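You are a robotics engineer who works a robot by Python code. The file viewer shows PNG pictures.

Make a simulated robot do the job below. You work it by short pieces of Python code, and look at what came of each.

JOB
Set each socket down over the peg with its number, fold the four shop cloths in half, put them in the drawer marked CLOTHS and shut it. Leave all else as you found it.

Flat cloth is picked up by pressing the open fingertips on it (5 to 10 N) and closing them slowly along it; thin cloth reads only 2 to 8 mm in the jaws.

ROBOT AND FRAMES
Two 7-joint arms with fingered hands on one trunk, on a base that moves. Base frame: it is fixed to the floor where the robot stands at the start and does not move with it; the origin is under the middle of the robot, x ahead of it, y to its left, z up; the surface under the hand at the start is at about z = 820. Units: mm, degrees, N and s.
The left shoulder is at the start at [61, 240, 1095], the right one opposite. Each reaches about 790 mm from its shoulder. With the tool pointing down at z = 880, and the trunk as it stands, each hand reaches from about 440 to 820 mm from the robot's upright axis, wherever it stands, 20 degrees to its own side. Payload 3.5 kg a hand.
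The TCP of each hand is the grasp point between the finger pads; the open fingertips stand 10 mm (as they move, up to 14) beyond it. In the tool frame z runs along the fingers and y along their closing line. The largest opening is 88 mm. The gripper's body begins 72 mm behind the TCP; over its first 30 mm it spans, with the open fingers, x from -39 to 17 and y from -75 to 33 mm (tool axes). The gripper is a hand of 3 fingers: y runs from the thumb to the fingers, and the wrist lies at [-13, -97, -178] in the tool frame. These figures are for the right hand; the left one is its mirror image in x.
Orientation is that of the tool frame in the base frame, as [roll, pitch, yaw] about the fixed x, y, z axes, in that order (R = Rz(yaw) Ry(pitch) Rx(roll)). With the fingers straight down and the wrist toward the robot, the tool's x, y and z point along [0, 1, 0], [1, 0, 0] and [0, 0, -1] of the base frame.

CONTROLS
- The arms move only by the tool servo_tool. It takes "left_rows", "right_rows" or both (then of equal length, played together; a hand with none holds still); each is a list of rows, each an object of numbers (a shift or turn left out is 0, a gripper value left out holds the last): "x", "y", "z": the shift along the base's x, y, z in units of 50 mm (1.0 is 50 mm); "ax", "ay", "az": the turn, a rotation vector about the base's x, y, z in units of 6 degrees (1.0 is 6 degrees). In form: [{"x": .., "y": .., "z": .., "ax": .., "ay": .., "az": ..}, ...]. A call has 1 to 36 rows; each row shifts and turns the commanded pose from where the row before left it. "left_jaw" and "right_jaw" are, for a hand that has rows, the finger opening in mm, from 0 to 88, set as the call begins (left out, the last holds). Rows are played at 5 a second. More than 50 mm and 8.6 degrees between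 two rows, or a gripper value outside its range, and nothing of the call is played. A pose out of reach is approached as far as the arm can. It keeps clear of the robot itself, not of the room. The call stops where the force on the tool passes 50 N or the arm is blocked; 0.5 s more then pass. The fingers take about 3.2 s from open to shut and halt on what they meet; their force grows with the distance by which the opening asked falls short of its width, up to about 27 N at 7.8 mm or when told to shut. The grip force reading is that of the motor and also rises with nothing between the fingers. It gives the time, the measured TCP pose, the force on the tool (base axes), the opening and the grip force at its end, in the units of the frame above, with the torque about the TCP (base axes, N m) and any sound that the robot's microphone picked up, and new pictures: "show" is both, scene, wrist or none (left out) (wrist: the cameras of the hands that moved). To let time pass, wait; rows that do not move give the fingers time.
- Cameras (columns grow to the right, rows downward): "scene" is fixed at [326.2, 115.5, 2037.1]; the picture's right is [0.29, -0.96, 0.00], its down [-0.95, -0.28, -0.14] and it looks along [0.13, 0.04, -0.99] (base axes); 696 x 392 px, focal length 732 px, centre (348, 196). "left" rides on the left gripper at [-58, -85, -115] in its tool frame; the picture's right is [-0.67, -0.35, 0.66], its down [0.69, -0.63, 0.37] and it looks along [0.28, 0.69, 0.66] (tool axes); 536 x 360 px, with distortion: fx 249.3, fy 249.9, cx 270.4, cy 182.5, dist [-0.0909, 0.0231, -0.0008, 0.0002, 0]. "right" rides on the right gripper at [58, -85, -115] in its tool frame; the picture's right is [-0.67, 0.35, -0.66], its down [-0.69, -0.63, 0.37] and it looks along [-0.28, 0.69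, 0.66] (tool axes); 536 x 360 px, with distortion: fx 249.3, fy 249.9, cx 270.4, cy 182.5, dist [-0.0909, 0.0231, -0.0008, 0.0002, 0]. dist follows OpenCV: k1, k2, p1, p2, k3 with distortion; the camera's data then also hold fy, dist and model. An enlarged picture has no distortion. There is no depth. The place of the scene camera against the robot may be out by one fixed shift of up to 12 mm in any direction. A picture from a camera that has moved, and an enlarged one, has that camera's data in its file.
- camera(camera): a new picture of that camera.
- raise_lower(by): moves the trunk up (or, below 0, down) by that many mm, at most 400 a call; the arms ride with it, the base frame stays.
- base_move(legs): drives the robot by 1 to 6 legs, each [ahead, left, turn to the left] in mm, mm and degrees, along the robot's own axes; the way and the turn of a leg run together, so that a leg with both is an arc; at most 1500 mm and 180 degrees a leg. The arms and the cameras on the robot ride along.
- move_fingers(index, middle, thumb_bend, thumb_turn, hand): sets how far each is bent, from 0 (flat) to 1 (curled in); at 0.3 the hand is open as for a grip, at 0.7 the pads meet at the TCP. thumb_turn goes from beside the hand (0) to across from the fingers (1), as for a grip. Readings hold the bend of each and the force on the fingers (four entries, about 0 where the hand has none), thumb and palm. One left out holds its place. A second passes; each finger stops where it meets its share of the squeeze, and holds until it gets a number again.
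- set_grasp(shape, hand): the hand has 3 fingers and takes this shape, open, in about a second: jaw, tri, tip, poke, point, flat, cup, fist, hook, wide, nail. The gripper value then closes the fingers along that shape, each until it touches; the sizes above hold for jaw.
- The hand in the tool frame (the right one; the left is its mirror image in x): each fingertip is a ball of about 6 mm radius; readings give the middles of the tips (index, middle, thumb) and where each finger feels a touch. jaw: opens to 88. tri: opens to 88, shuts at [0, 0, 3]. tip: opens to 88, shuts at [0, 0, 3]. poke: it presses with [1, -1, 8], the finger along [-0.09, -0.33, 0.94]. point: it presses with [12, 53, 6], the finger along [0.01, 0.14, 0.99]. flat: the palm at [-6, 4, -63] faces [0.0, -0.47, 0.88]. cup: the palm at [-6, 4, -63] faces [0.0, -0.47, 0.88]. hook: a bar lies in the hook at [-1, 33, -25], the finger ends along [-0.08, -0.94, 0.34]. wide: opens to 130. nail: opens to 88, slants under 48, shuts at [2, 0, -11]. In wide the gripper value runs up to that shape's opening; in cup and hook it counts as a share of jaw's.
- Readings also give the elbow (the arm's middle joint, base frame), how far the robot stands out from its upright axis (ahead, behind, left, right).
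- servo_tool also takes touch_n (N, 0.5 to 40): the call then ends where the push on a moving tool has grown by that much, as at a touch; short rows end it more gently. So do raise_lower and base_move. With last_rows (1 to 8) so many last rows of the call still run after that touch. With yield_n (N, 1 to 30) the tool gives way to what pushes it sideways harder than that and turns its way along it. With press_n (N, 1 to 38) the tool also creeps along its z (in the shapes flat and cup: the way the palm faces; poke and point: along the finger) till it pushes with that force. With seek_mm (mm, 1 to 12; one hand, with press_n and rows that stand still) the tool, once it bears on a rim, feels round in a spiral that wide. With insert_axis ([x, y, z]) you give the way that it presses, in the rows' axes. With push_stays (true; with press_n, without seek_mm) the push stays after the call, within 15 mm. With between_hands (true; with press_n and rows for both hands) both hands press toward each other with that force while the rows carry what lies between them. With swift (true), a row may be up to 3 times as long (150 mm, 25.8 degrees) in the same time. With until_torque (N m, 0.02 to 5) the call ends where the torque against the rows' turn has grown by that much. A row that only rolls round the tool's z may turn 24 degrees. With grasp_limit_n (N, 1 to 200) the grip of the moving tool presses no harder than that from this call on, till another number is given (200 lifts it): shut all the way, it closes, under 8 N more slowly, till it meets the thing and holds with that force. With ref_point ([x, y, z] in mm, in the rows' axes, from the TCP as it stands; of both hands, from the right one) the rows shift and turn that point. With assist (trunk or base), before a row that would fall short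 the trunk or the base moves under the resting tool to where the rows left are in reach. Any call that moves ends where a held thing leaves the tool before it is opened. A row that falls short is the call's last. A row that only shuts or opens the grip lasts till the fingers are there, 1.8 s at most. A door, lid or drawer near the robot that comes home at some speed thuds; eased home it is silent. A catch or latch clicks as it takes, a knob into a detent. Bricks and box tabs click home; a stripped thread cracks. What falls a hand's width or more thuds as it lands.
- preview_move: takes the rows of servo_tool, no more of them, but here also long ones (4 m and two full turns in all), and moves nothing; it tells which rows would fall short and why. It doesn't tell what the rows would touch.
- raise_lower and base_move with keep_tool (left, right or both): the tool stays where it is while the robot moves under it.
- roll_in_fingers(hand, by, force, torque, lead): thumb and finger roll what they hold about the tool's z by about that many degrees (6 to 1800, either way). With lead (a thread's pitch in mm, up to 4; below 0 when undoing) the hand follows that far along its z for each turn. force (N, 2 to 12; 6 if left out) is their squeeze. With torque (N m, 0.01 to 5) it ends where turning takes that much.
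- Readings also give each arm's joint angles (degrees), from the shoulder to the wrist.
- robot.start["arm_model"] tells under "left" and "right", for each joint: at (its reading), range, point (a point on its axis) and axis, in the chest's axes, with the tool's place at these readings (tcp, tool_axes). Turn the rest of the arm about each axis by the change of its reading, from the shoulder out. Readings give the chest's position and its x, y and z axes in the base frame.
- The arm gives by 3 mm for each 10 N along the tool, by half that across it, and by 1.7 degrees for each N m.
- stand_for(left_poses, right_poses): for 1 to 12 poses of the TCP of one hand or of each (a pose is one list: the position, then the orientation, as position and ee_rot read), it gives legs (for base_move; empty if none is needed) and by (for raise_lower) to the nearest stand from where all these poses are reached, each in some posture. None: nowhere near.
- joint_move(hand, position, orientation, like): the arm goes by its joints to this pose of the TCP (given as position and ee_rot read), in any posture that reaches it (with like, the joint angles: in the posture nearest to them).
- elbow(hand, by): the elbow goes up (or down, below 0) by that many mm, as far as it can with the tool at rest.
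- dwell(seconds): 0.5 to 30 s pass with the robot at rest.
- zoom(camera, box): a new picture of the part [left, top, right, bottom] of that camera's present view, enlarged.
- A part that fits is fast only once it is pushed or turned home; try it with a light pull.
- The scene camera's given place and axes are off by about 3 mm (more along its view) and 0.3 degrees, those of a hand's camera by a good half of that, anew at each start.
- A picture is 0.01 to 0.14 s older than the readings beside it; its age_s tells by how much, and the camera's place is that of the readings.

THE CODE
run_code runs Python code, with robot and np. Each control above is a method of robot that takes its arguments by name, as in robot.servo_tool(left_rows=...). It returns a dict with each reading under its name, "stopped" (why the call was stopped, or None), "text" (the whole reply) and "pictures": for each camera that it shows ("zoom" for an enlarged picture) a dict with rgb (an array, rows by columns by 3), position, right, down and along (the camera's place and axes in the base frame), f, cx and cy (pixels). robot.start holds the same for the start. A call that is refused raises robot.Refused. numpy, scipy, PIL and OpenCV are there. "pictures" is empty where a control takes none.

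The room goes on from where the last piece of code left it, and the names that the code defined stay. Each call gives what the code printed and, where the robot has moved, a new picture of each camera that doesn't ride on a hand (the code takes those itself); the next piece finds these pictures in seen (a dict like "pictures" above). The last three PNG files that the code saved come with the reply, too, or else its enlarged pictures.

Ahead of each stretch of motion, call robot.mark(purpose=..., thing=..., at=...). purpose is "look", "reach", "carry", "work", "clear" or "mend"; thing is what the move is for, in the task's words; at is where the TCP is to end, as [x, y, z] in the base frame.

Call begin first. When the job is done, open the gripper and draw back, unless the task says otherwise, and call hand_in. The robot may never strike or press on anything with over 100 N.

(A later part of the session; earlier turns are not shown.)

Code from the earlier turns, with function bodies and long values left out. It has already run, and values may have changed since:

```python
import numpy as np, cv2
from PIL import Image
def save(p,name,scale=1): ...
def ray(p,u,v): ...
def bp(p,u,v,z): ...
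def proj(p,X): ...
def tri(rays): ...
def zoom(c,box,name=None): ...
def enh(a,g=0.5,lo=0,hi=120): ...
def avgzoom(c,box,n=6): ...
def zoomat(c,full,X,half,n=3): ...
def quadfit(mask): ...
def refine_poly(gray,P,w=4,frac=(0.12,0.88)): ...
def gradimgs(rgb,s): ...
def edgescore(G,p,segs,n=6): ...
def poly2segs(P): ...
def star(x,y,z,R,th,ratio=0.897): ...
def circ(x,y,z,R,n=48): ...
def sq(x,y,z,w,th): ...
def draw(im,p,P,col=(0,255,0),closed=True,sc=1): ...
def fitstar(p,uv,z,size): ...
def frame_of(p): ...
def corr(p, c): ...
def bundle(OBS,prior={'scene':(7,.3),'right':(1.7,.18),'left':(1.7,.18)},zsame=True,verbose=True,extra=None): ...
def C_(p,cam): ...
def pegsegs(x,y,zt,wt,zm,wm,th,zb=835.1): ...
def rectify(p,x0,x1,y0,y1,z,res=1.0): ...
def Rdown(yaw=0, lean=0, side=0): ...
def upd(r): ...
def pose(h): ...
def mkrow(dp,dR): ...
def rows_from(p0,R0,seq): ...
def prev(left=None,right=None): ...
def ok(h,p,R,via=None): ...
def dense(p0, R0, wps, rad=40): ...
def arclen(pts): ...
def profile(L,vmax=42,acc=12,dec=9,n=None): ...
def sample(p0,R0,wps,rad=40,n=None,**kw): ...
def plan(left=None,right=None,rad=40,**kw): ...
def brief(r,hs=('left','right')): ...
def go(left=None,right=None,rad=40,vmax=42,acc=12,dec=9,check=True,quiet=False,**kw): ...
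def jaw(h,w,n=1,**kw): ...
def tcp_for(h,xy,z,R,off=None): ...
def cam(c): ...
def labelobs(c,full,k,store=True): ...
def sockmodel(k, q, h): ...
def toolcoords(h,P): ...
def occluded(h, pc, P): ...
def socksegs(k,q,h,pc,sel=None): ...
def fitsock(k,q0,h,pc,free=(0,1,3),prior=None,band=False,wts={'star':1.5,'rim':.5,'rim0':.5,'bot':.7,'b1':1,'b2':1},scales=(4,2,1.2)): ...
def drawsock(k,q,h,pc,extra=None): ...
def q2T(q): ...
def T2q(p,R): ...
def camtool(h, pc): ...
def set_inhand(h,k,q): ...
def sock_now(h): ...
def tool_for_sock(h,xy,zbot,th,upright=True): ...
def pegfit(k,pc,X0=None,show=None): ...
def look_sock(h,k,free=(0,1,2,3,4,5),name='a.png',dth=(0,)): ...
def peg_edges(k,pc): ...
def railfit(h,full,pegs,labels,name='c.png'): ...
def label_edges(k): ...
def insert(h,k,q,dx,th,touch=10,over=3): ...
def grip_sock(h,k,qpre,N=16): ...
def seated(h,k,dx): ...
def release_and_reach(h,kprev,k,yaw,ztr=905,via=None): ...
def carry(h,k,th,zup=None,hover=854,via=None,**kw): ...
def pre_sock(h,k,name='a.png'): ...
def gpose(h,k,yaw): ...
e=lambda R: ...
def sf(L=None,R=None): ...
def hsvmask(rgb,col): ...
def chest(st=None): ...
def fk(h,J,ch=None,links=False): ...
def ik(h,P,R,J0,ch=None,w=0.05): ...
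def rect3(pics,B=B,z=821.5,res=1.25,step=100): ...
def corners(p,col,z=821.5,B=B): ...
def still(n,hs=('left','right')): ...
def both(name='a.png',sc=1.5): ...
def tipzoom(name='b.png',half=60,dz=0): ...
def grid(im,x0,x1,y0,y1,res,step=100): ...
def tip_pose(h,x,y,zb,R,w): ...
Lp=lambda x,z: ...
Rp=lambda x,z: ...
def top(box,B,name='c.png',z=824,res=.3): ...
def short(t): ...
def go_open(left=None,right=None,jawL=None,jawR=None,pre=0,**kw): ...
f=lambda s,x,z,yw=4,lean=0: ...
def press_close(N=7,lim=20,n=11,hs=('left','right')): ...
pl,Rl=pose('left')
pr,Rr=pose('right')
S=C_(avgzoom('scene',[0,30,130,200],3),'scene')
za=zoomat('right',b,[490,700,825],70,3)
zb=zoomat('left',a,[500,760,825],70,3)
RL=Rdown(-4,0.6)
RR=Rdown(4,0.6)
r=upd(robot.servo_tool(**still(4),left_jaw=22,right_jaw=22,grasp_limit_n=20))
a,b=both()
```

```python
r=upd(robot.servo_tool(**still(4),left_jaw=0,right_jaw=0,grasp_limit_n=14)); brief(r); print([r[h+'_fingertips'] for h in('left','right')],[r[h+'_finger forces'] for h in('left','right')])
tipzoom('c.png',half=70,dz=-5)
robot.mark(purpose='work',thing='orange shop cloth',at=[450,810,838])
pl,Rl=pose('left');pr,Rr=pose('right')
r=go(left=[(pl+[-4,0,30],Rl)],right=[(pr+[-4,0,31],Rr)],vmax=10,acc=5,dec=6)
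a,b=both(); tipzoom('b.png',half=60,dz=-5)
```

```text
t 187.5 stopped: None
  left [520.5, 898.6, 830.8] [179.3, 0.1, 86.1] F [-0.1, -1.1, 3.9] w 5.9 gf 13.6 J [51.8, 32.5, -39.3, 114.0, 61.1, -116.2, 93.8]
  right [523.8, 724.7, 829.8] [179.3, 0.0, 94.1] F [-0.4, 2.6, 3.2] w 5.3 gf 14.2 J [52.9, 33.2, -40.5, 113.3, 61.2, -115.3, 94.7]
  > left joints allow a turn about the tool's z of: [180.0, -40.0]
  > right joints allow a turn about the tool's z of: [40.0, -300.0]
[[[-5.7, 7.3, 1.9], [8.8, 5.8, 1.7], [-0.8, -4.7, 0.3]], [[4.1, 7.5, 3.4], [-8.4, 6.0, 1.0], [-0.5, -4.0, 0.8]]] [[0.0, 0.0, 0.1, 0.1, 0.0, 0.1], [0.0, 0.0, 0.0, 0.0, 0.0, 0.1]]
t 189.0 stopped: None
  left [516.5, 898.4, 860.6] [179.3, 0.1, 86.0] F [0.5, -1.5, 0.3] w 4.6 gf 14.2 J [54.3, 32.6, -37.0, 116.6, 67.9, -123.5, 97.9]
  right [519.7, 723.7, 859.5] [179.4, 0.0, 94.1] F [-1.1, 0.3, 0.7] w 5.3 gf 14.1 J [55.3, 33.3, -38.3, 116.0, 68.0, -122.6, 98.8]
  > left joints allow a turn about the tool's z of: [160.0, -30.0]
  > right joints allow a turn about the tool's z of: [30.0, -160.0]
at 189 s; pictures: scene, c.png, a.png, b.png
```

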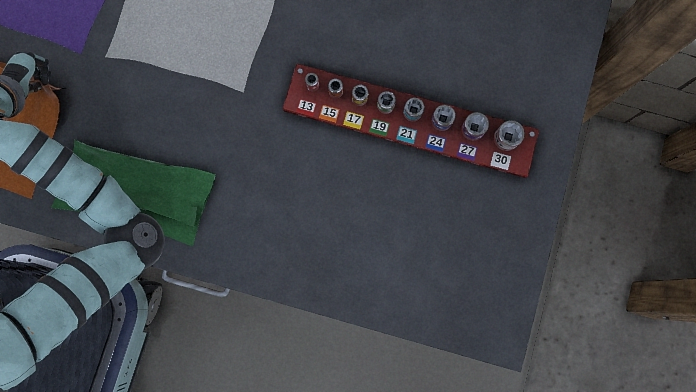

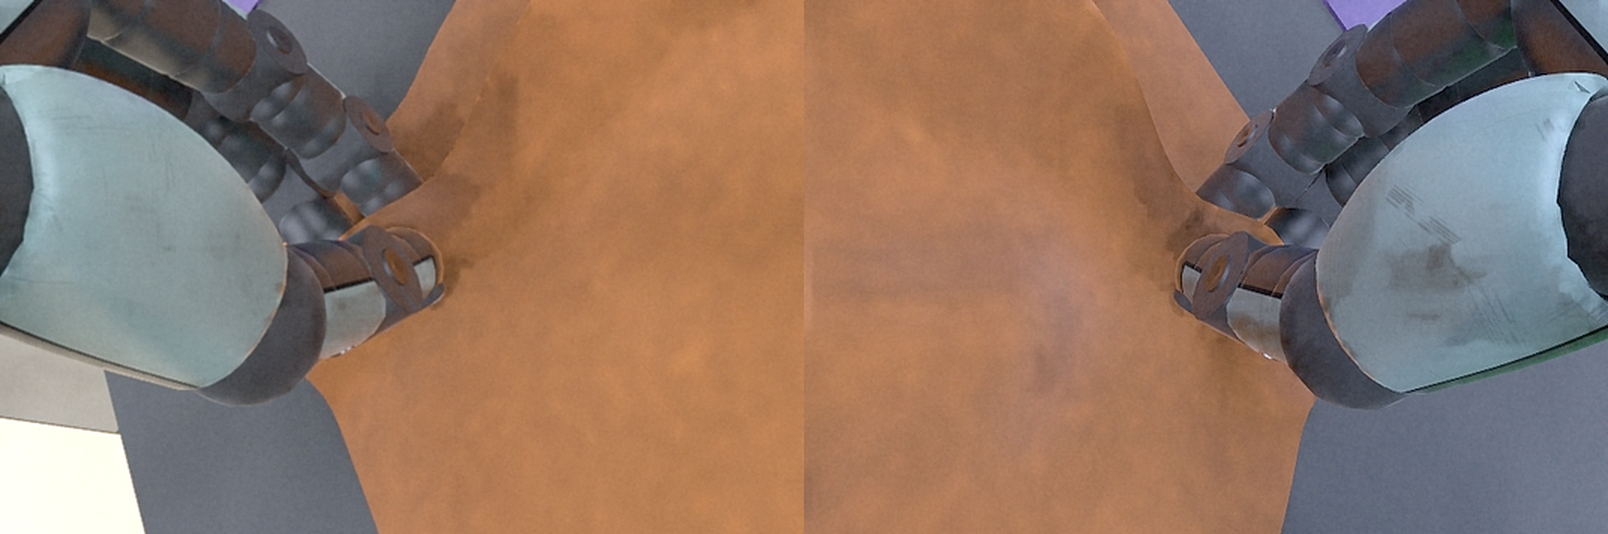

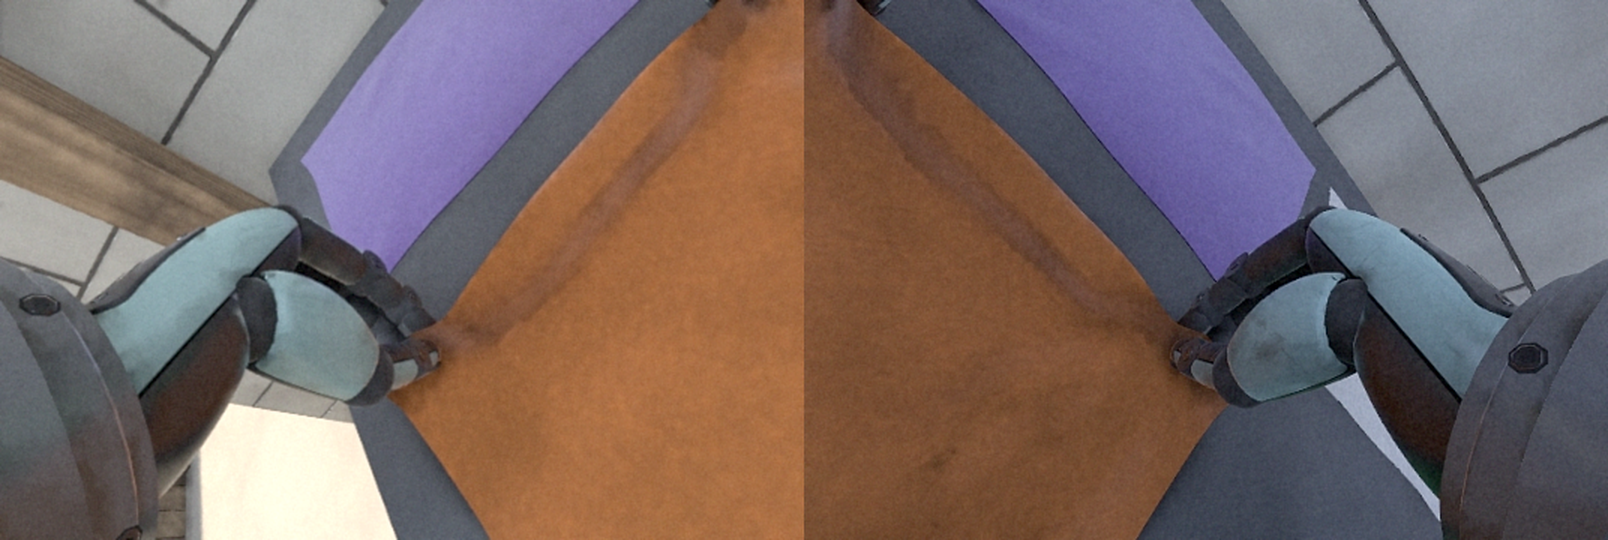

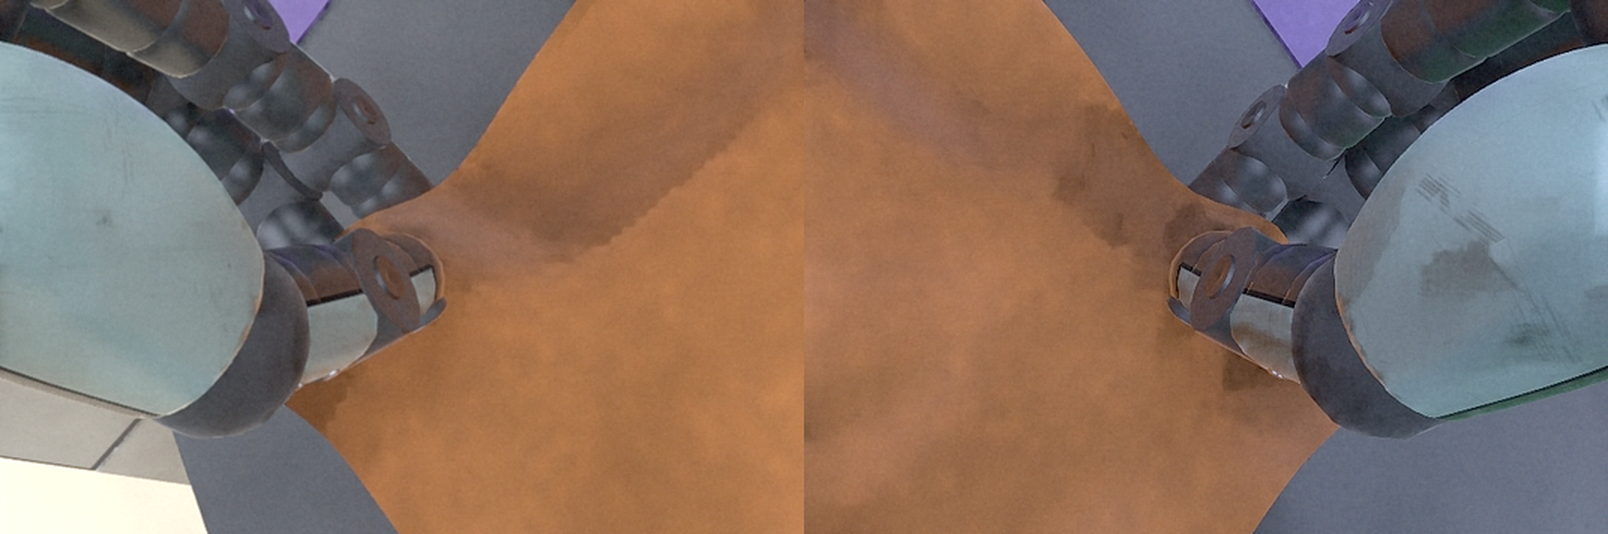

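```python
yl,yr=898.5,723.5
def pair(x,z,lean=0,yaw=4,rad=None,dx=0):
    L=((x-dx,yl,z),Rdown(-yaw,lean)); R=((x+dx,yr,z-1),Rdown(yaw,lean))
    return (L+(rad,),R+(rad,)) if rad else (L,R)
def gopair(pts,**kw):
    return go(left=[p[0] for p in pts],right=[p[1] for p in pts],**kw)
r=gopair([pair(490,980),pair(505,1056,rad=12),pair(478,1042)],vmax=26,acc=9,dec=6)
a,b=both()
z=avgzoom('scene',[0,40,150,230],3); Image.fromarray(enh(z['rgb'],.7,0,180)).resize((1392,784),Image.LANCZOS).save('b.png')
```

```text
t 191.8 stopped: None
  left [478.7, 898.3, 1041.8] [179.9, -0.2, 86.0] F [1.0, 1.5, 1.6] w 4.6 gf 14.1 J [88.7, 49.5, -42.4, 122.0, 115.3, -137.5, 126.5]
  right [478.7, 724.0, 1040.6] [179.7, 0.1, 94.0] F [-0.8, -0.3, 1.7] w 5.3 gf 14.0 J [89.1, 49.7, -43.2, 122.3, 115.1, -137.2, 127.4]
  > left joints allow a turn about the tool's z of: [120.0, -80.0]
  > right joints allow a turn about the tool's z of: [80.0, -120.0]
at 193 s; pictures: scene, a.png, b.png
```

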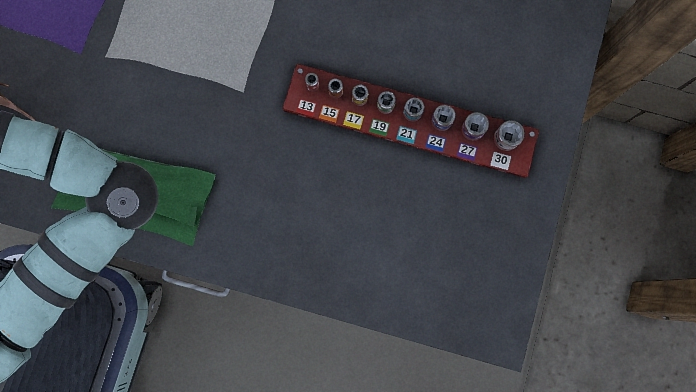

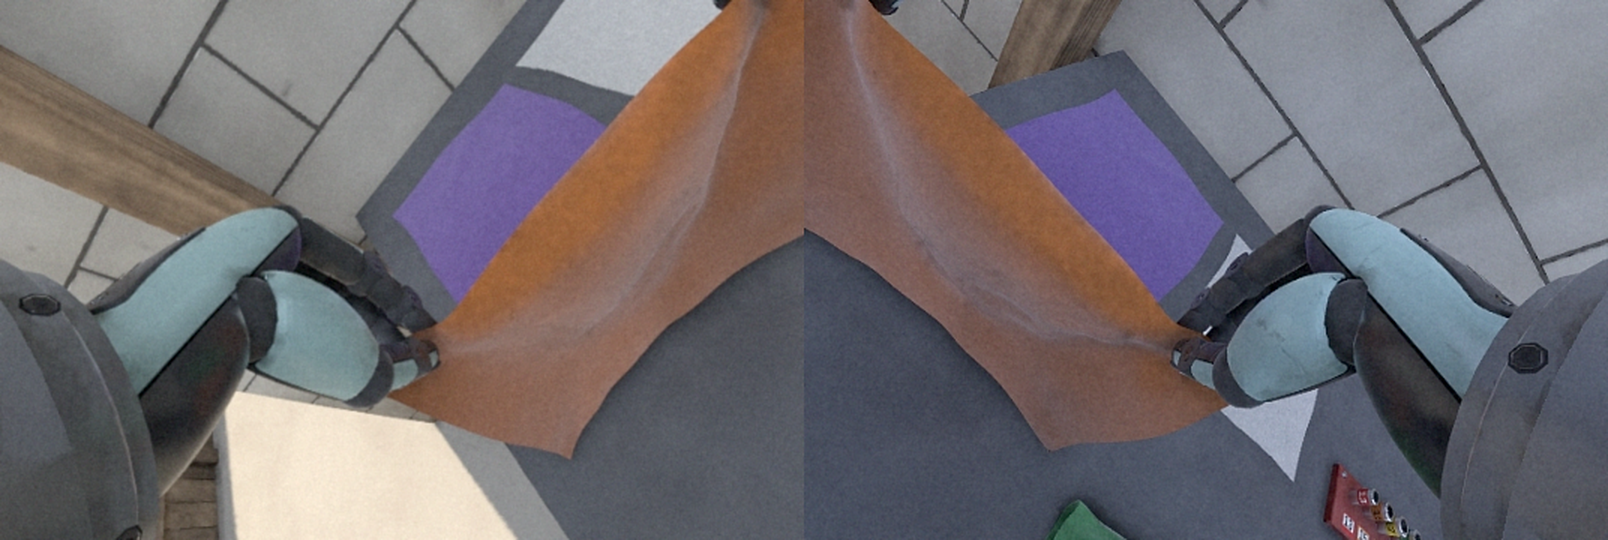

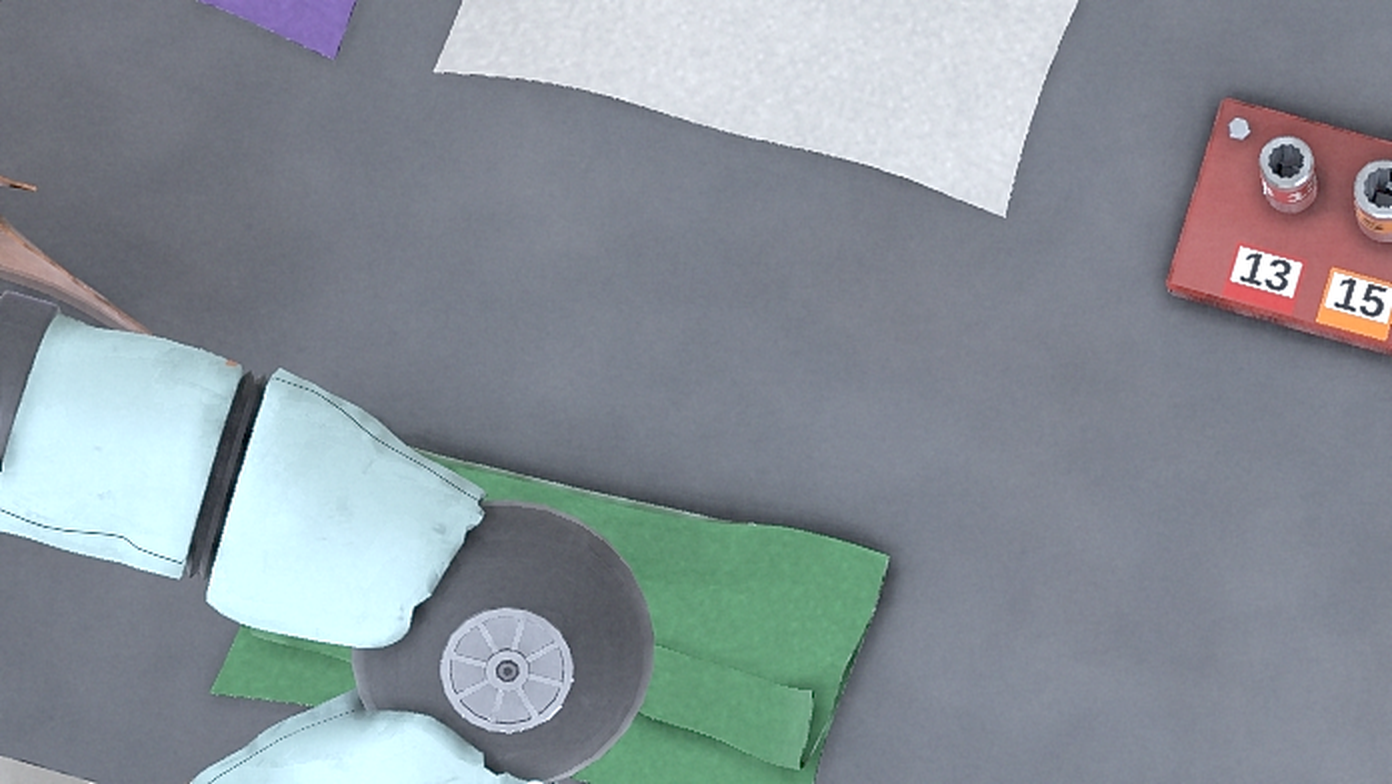

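```python
BO=(340,600,640,980)
Image.fromarray(enh(rect3([a,b],BO,res=.45,step=20),.8,0,220)).save('c.png')
X1,e1=tri([ray(a,571/1.5,459/1.5)]+[(np.array([0,0,821.5])+bp(a,571/1.5,459/1.5,821.5)*[1,1,0],np.array([0,0,1.]))])
print(bp(a,571/1.5,459/1.5,821.5),bp(b,(1052-804)/1.5,450/1.5,821.5))
za=zoomat('right',b,[455,720,835],60,3); zb=zoomat('left',a,[455,900,835],60,3)
Image.fromarray(np.hstack([enh(zb['rgb'][:356],1,20,200),enh(za['rgb'][:356],1,20,200)])).resize((1608,534),Image.LANCZOS).save('b.png')
```

```text
[457.59416542 936.11866976 821.5       ] [468.14600561 683.50504867 821.5       ]
at 194 s; pictures: c.png, b.png
```

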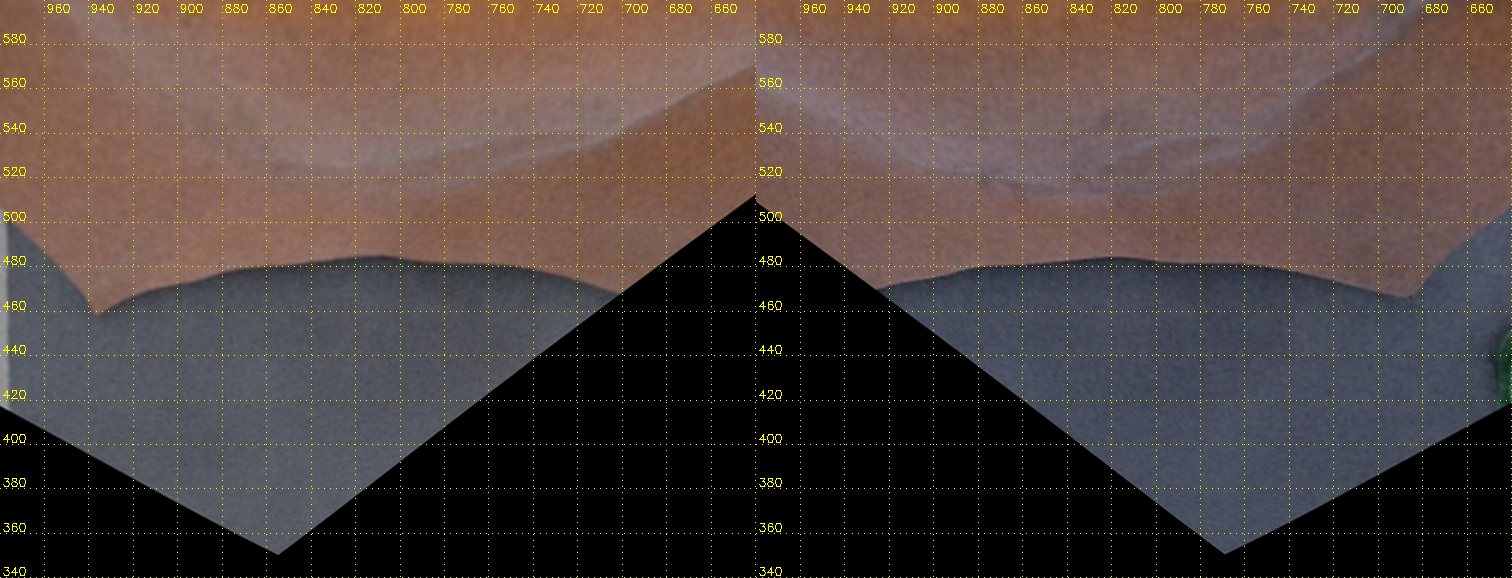

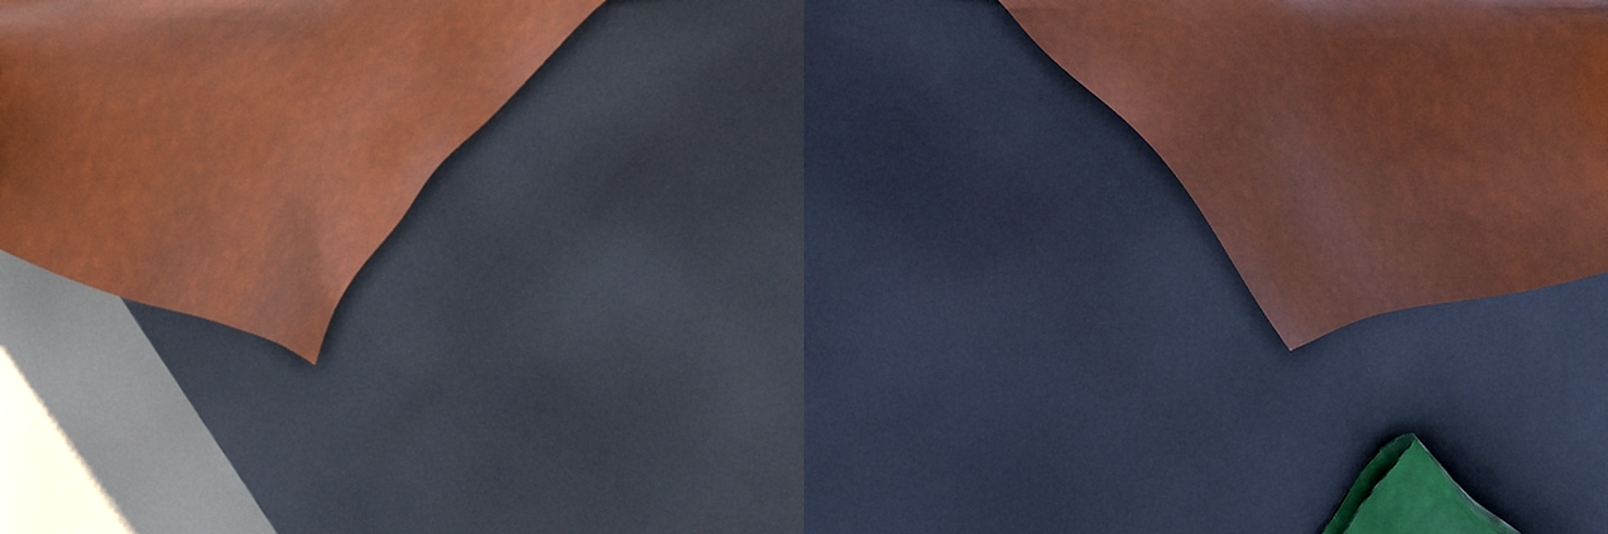

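```python
yl,yr=902,720
for xm in(345,330,315):
    for yaw,lean in((4,-20),(15,-15),(20,-20),(25,-10)):
        pts=[pair(440,1030),pair(xm,925,lean,yaw),pair(xm+100,845,15,4)]
        print(xm,yaw,lean,[l[:90] for l in short(prev(left=[p[0] for p in pts],right=[p[1] for p in pts]))][:1])
```

```text
345 4 -20 ['every row is in reach']
345 15 -15 ['every row is in reach']
345 20 -20 ['every row is in reach']
345 25 -10 ['left hand would fall short: row 2, 3 (row 2: joint 4, 6 at its end (1 is at the shoulder);']
330 4 -20 ['every row is in reach']
330 15 -15 ['left hand would fall short: row 2, 3 (row 2: joint 4 at its end (1 is at the shoulder); sh']
330 20 -20 ['every row is in reach']
330 25 -10 ['left hand would fall short: row 2, 3 (row 2: joint 4, 6 at its end (1 is at the shoulder);']
315 4 -20 ['left hand would fall short: row 3 (row 3: joint 3, 4 at its end (1 is at the shoulder); sh']
315 15 -15 ['left hand would fall short: row 2, 3 (row 2: joint 4, 6 at its end (1 is at the shoulder);']
315 20 -20 ['left hand would fall short: row 3 (row 3: joint 4, 6 at its end (1 is at the shoulder); sh']
315 25 -10 ['left hand would fall short: row 2, 3 (row 2: joint 4, 6 at its end (1 is at the shoulder);']
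at 194 s; pictures: scene
```

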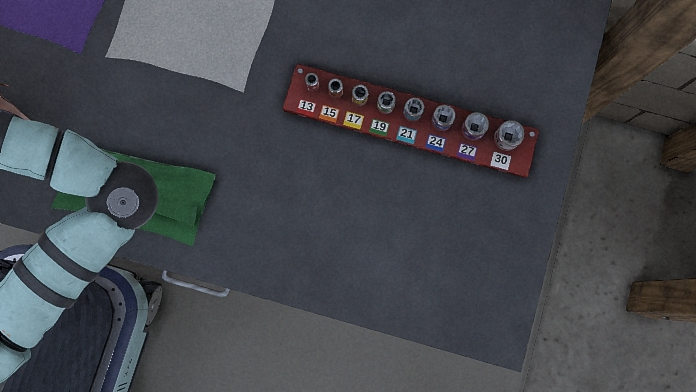

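```python
yl,yr=904,718
r=gopair([pair(445,1036,-4,rad=15),pair(410,1005,-9)],vmax=16,acc=7,dec=7)
a,b=both()
BO=(340,600,640,980)
Image.fromarray(enh(rect3([a,b],BO,res=.45,step=20),.8,0,220)).save('c.png')
z=avgzoom('scene',[0,40,150,230],3); Image.fromarray(enh(z['rgb'],.7,0,180)).resize((1392,784),Image.LANCZOS).save('b.png')
```

```text
t 195.7 stopped: None
  left [409.2, 903.5, 1004.5] [-170.8, 0.0, 86.1] F [0.7, -5.5, 1.1] w 4.6 gf 13.5 J [89.5, 54.0, -47.8, 132.0, 125.4, -134.2, 136.5]
  right [409.5, 718.3, 1004.0] [-171.0, -0.1, 93.9] F [-1.1, 6.6, 2.0] w 5.3 gf 14.1 J [90.2, 54.1, -48.7, 132.2, 125.0, -133.7, 137.4]
  > left joints allow a turn about the tool's z of: [110.0, -80.0]
  > right joints allow a turn about the tool's z of: [80.0, -110.0]
at 196 s; pictures: scene, a.png, c.png, b.png
```

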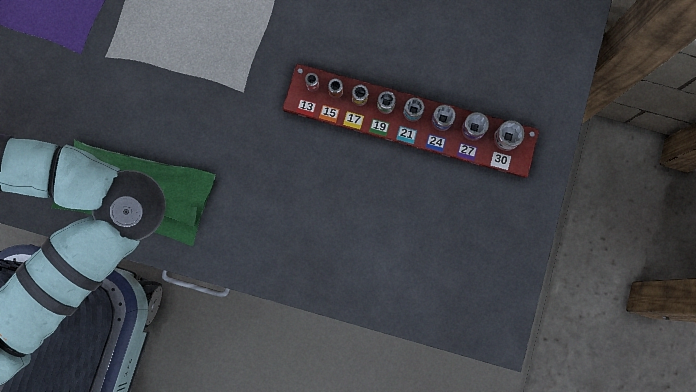

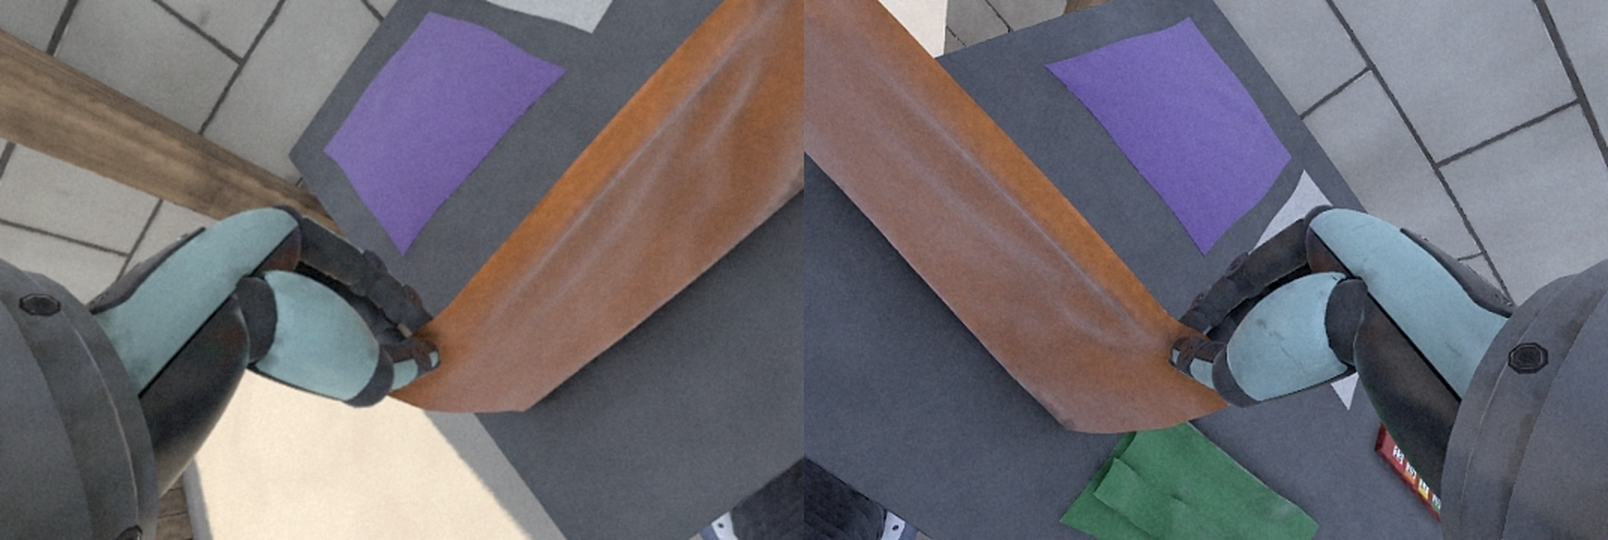

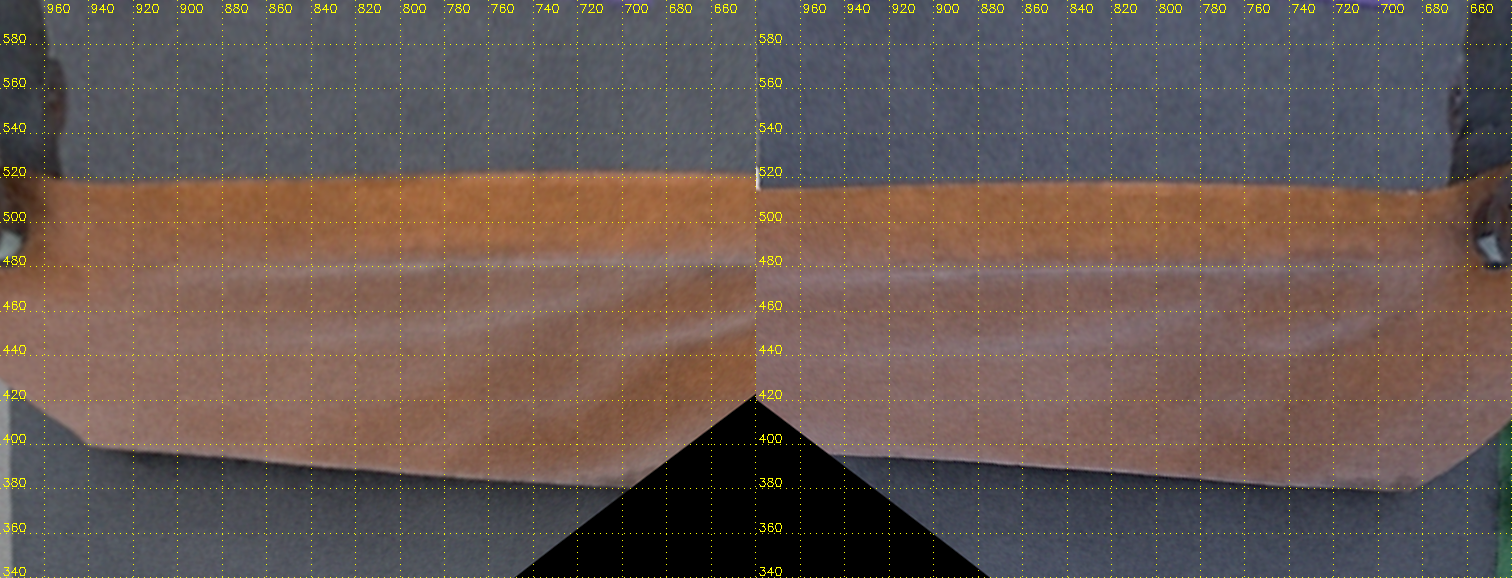

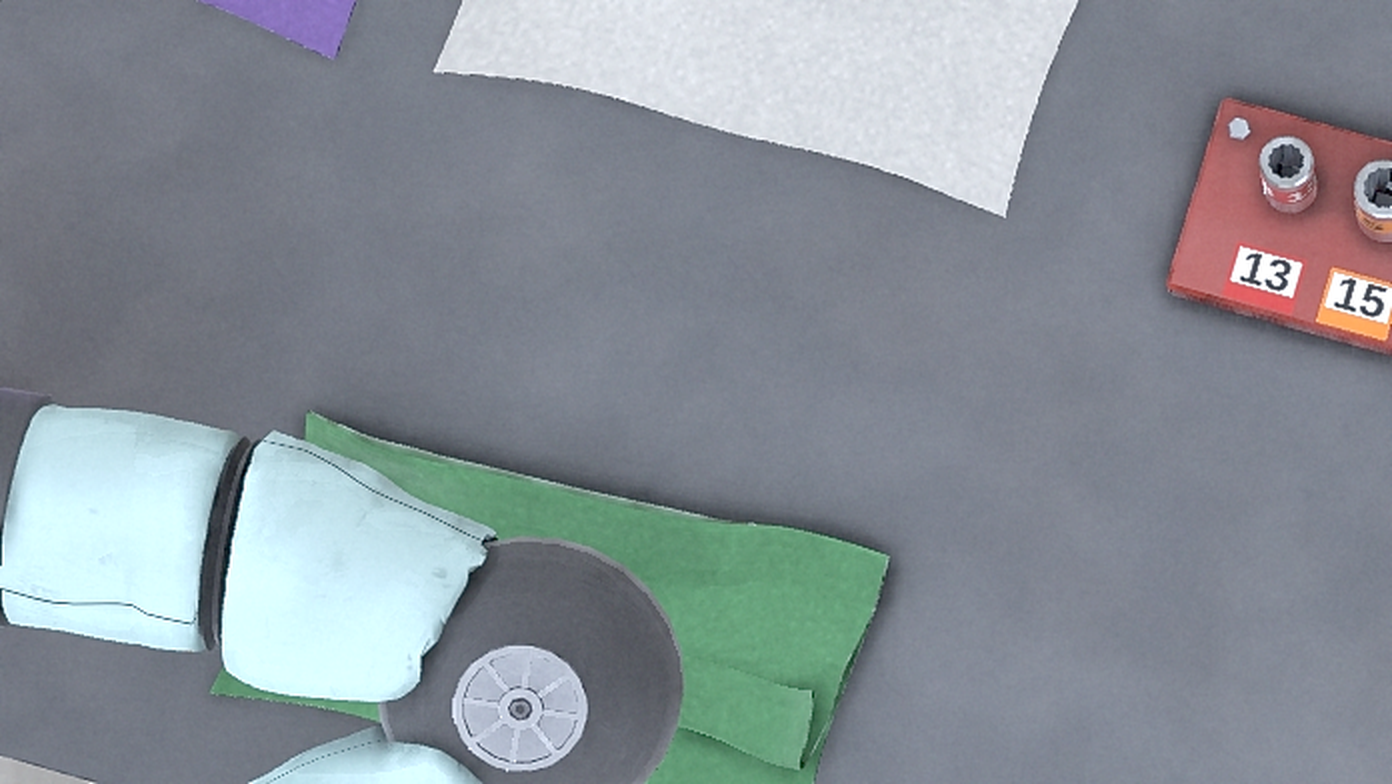

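```python
za=zoomat('right',b,[390,700,830],50,4); zb=zoomat('left',a,[400,925,830],50,4)
Image.fromarray(np.hstack([enh(zb['rgb'][:356],.8,10,180),enh(za['rgb'][:356],.8,10,180)])).resize((1608,534),Image.LANCZOS).save('b.png')
z=avgzoom('scene',[0,110,70,200],3); Image.fromarray(enh(z['rgb'],.7,0,180)).save('c.png')
```

```text
at 196 s; pictures: b.png, c.png
```

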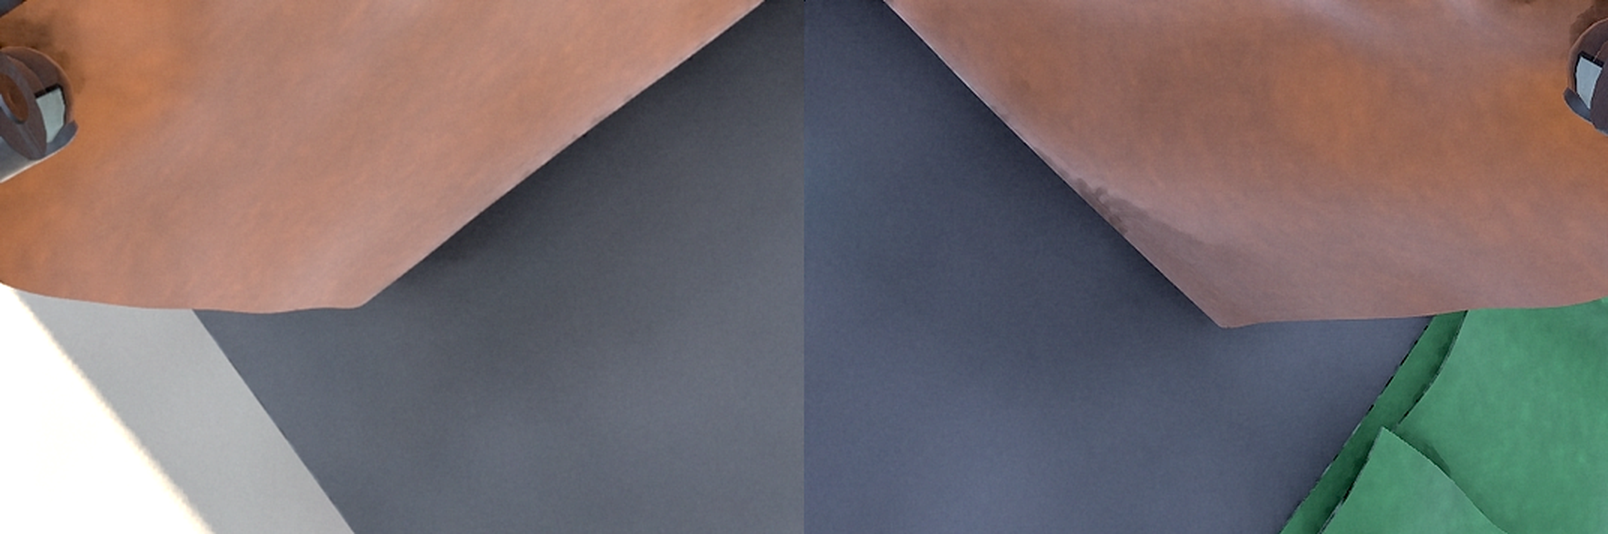

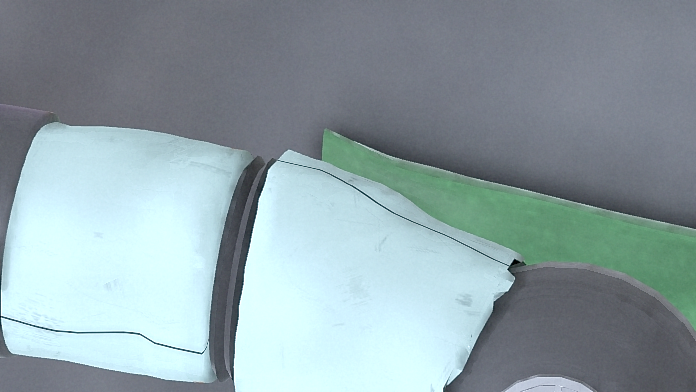

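```python
yl,yr=901,721
r=gopair([pair(350,945,-18)],vmax=20,acc=8,dec=7)
a,b=both()
BO=(280,560,640,980)
S=cam('scene')
Image.fromarray(enh(rect3([a,b],BO,res=.45,step=20),.8,0,220)).save('c.png')
```

```text
t 198.3 stopped: None
  left [350.3, 901.8, 944.9] [-162.2, 0.1, 86.0] F [0.6, -2.4, 3.3] w 4.6 gf 13.6 J [84.6, 52.4, -53.3, 139.7, 125.5, -131.4, 144.2]
  right [350.5, 720.8, 944.4] [-161.9, -0.1, 94.1] F [-0.8, 1.6, 1.4] w 5.3 gf 14.1 J [85.5, 52.1, -54.2, 139.5, 125.3, -130.7, 144.7]
  > left joints allow a turn about the tool's z of: [120.0, -80.0]
  > right joints allow a turn about the tool's z of: [80.0, -120.0]
at 198 s; pictures: scene, a.png, c.png
```

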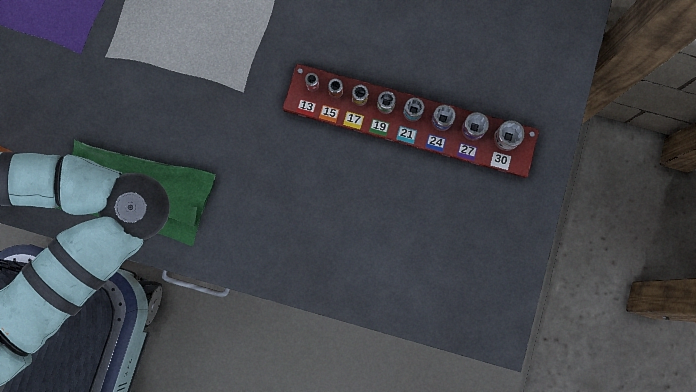

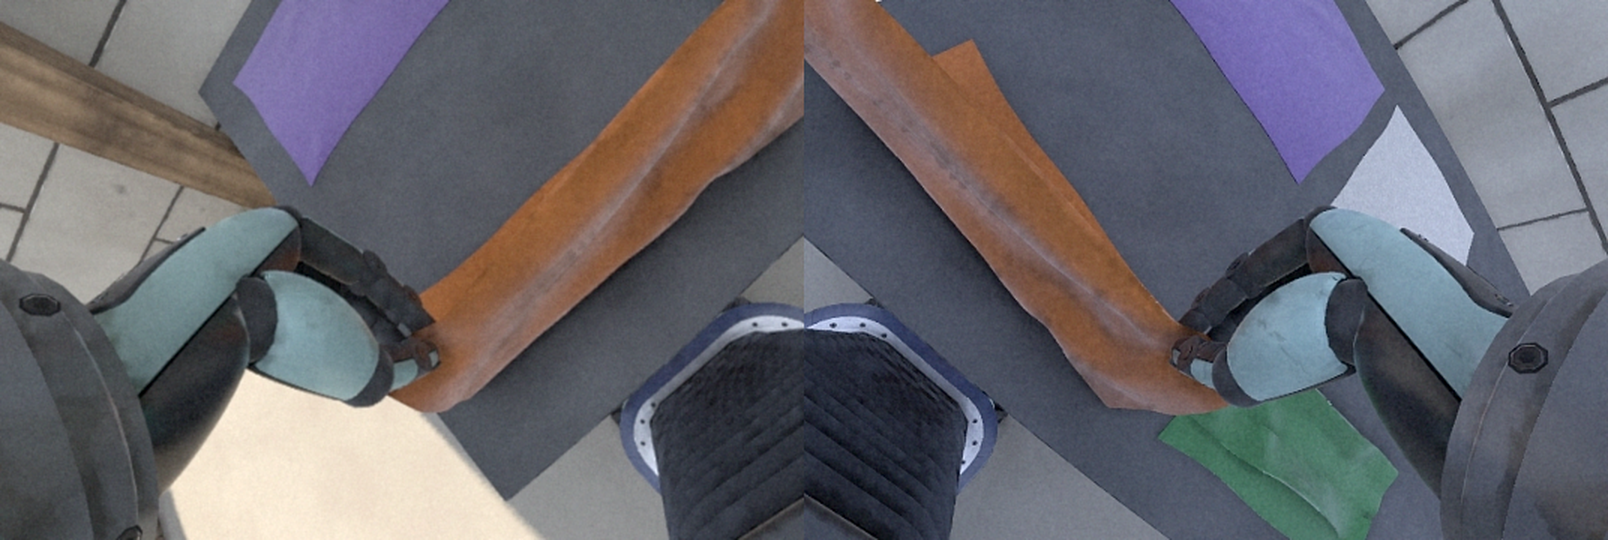

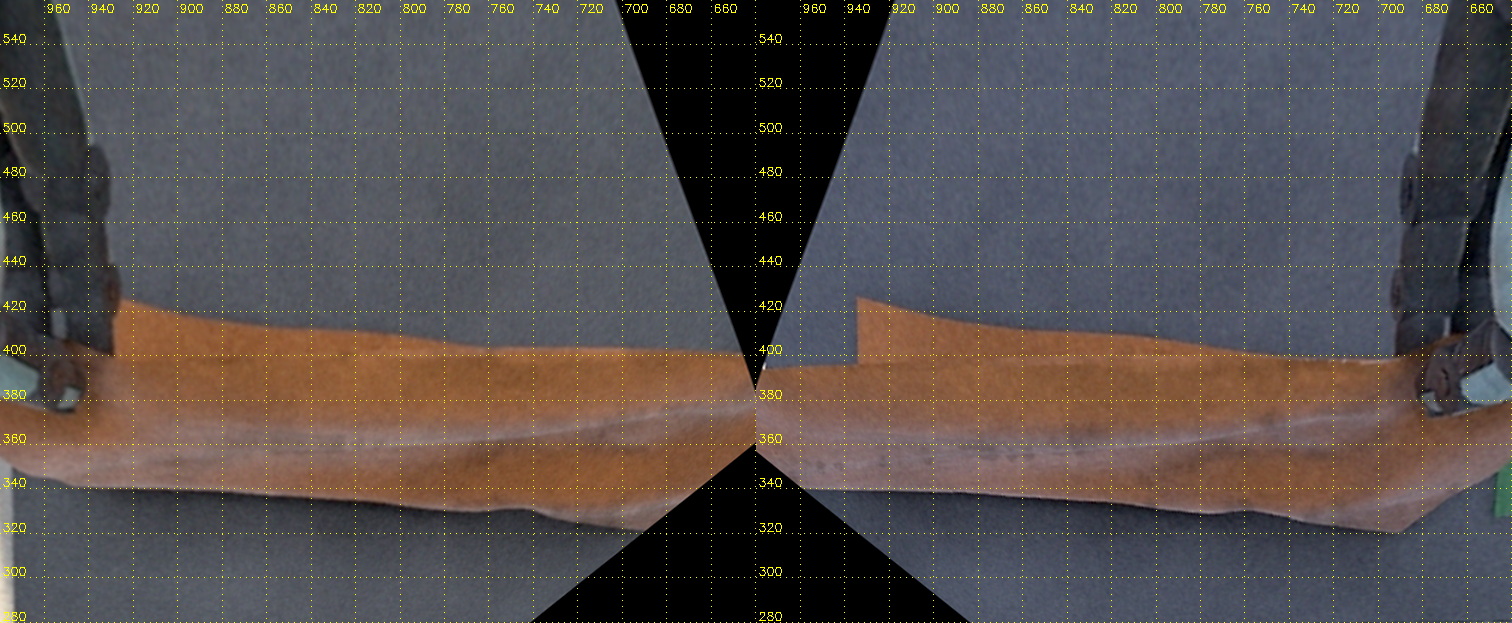

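```python
robot.mark(purpose='mend',thing='orange shop cloth',at=[385,811,905])
r=gopair([pair(440,1035,-6,rad=40),pair(520,1045,0,rad=10),pair(490,1022,0,rad=12),pair(385,912,-12)],vmax=22,acc=8,dec=7)
a,b=both()
BO=(300,580,640,980)
Image.fromarray(enh(rect3([a,b],BO,res=.45,step=20),.8,0,220)).save('c.png')
```

```text
t 203.0 stopped: None
  left [385.3, 900.6, 912.7] [-168.1, 0.1, 86.0] F [0.4, -0.6, 2.0] w 3.0 gf 13.7 J [74.6, 48.8, -51.8, 137.4, 111.7, -135.5, 139.5]
  right [384.2, 720.7, 910.9] [-167.9, 0.2, 93.8] F [-0.5, 1.4, 3.3] w 3.0 gf 14.1 J [76.0, 49.1, -53.7, 137.5, 111.5, -134.5, 140.8]
  > left joints allow a turn about the tool's z of: [130.0, -90.0]
  > right joints allow a turn about the tool's z of: [80.0, -130.0]
at 203 s; pictures: scene, a.png, c.png
```

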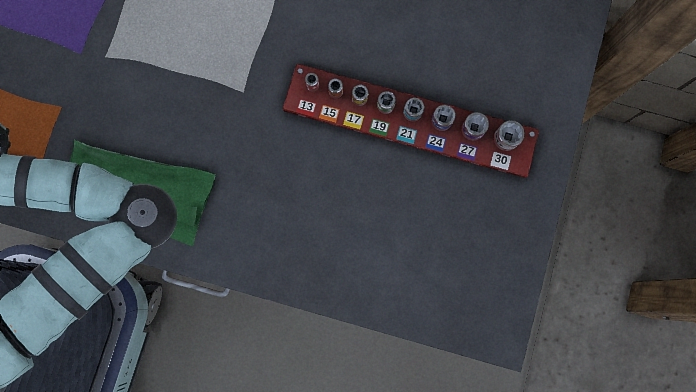

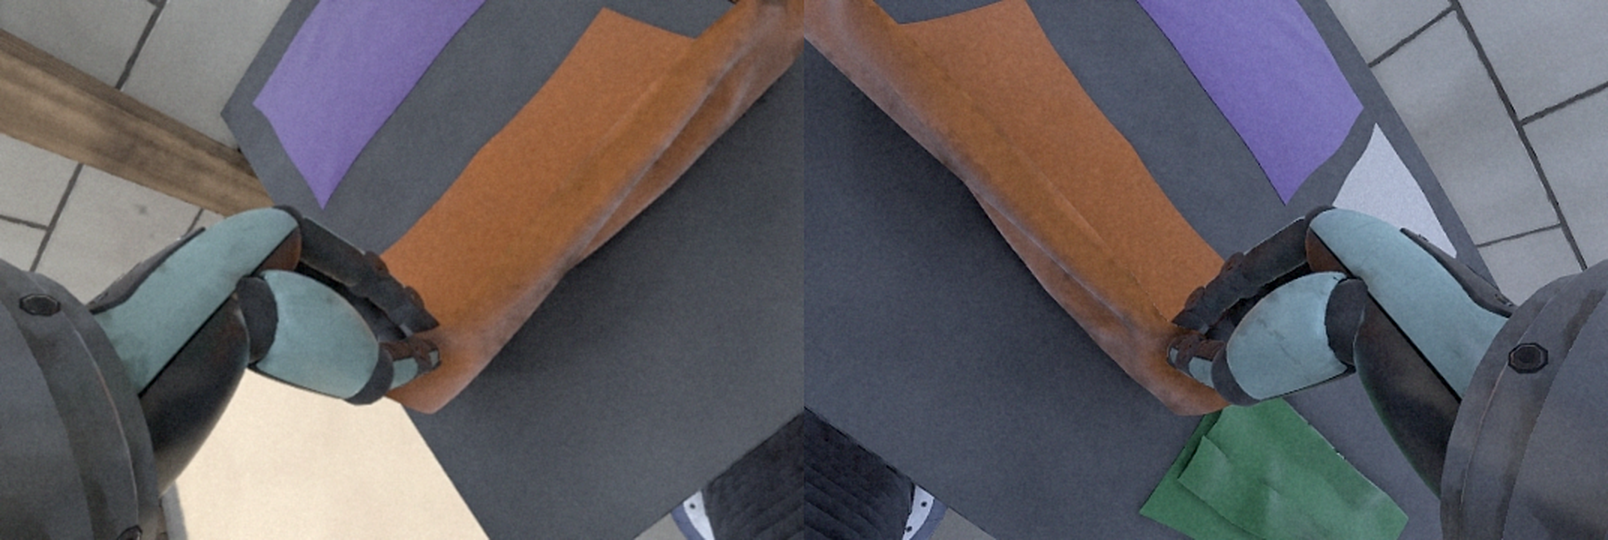

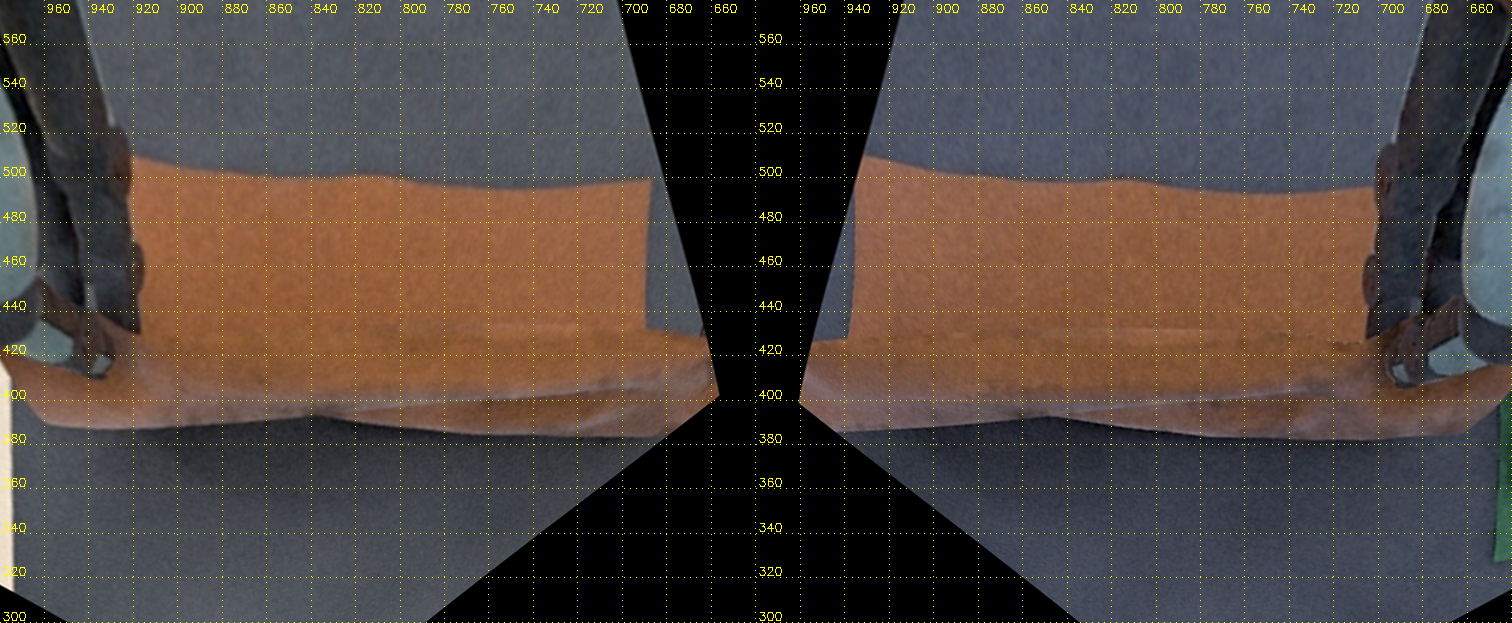

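```python
z=avgzoom('scene',[0,90,90,190],3); Image.fromarray(enh(z['rgb'],.7,0,180)).resize((1392,784),Image.LANCZOS).save('c.png')
za=avgzoom('right',[0,0,120,80],3); zb=avgzoom('left',[416,0,536,80],3)
Image.fromarray(np.hstack([enh(zb['rgb'][:356],.8,10,180),enh(za['rgb'][:356],.8,10,180)])).resize((1608,534),Image.LANCZOS).save('b.png')
tipzoom('a.png',half=45,dz=-5)
```

```text
at 203 s; pictures: c.png, b.png, a.png
```

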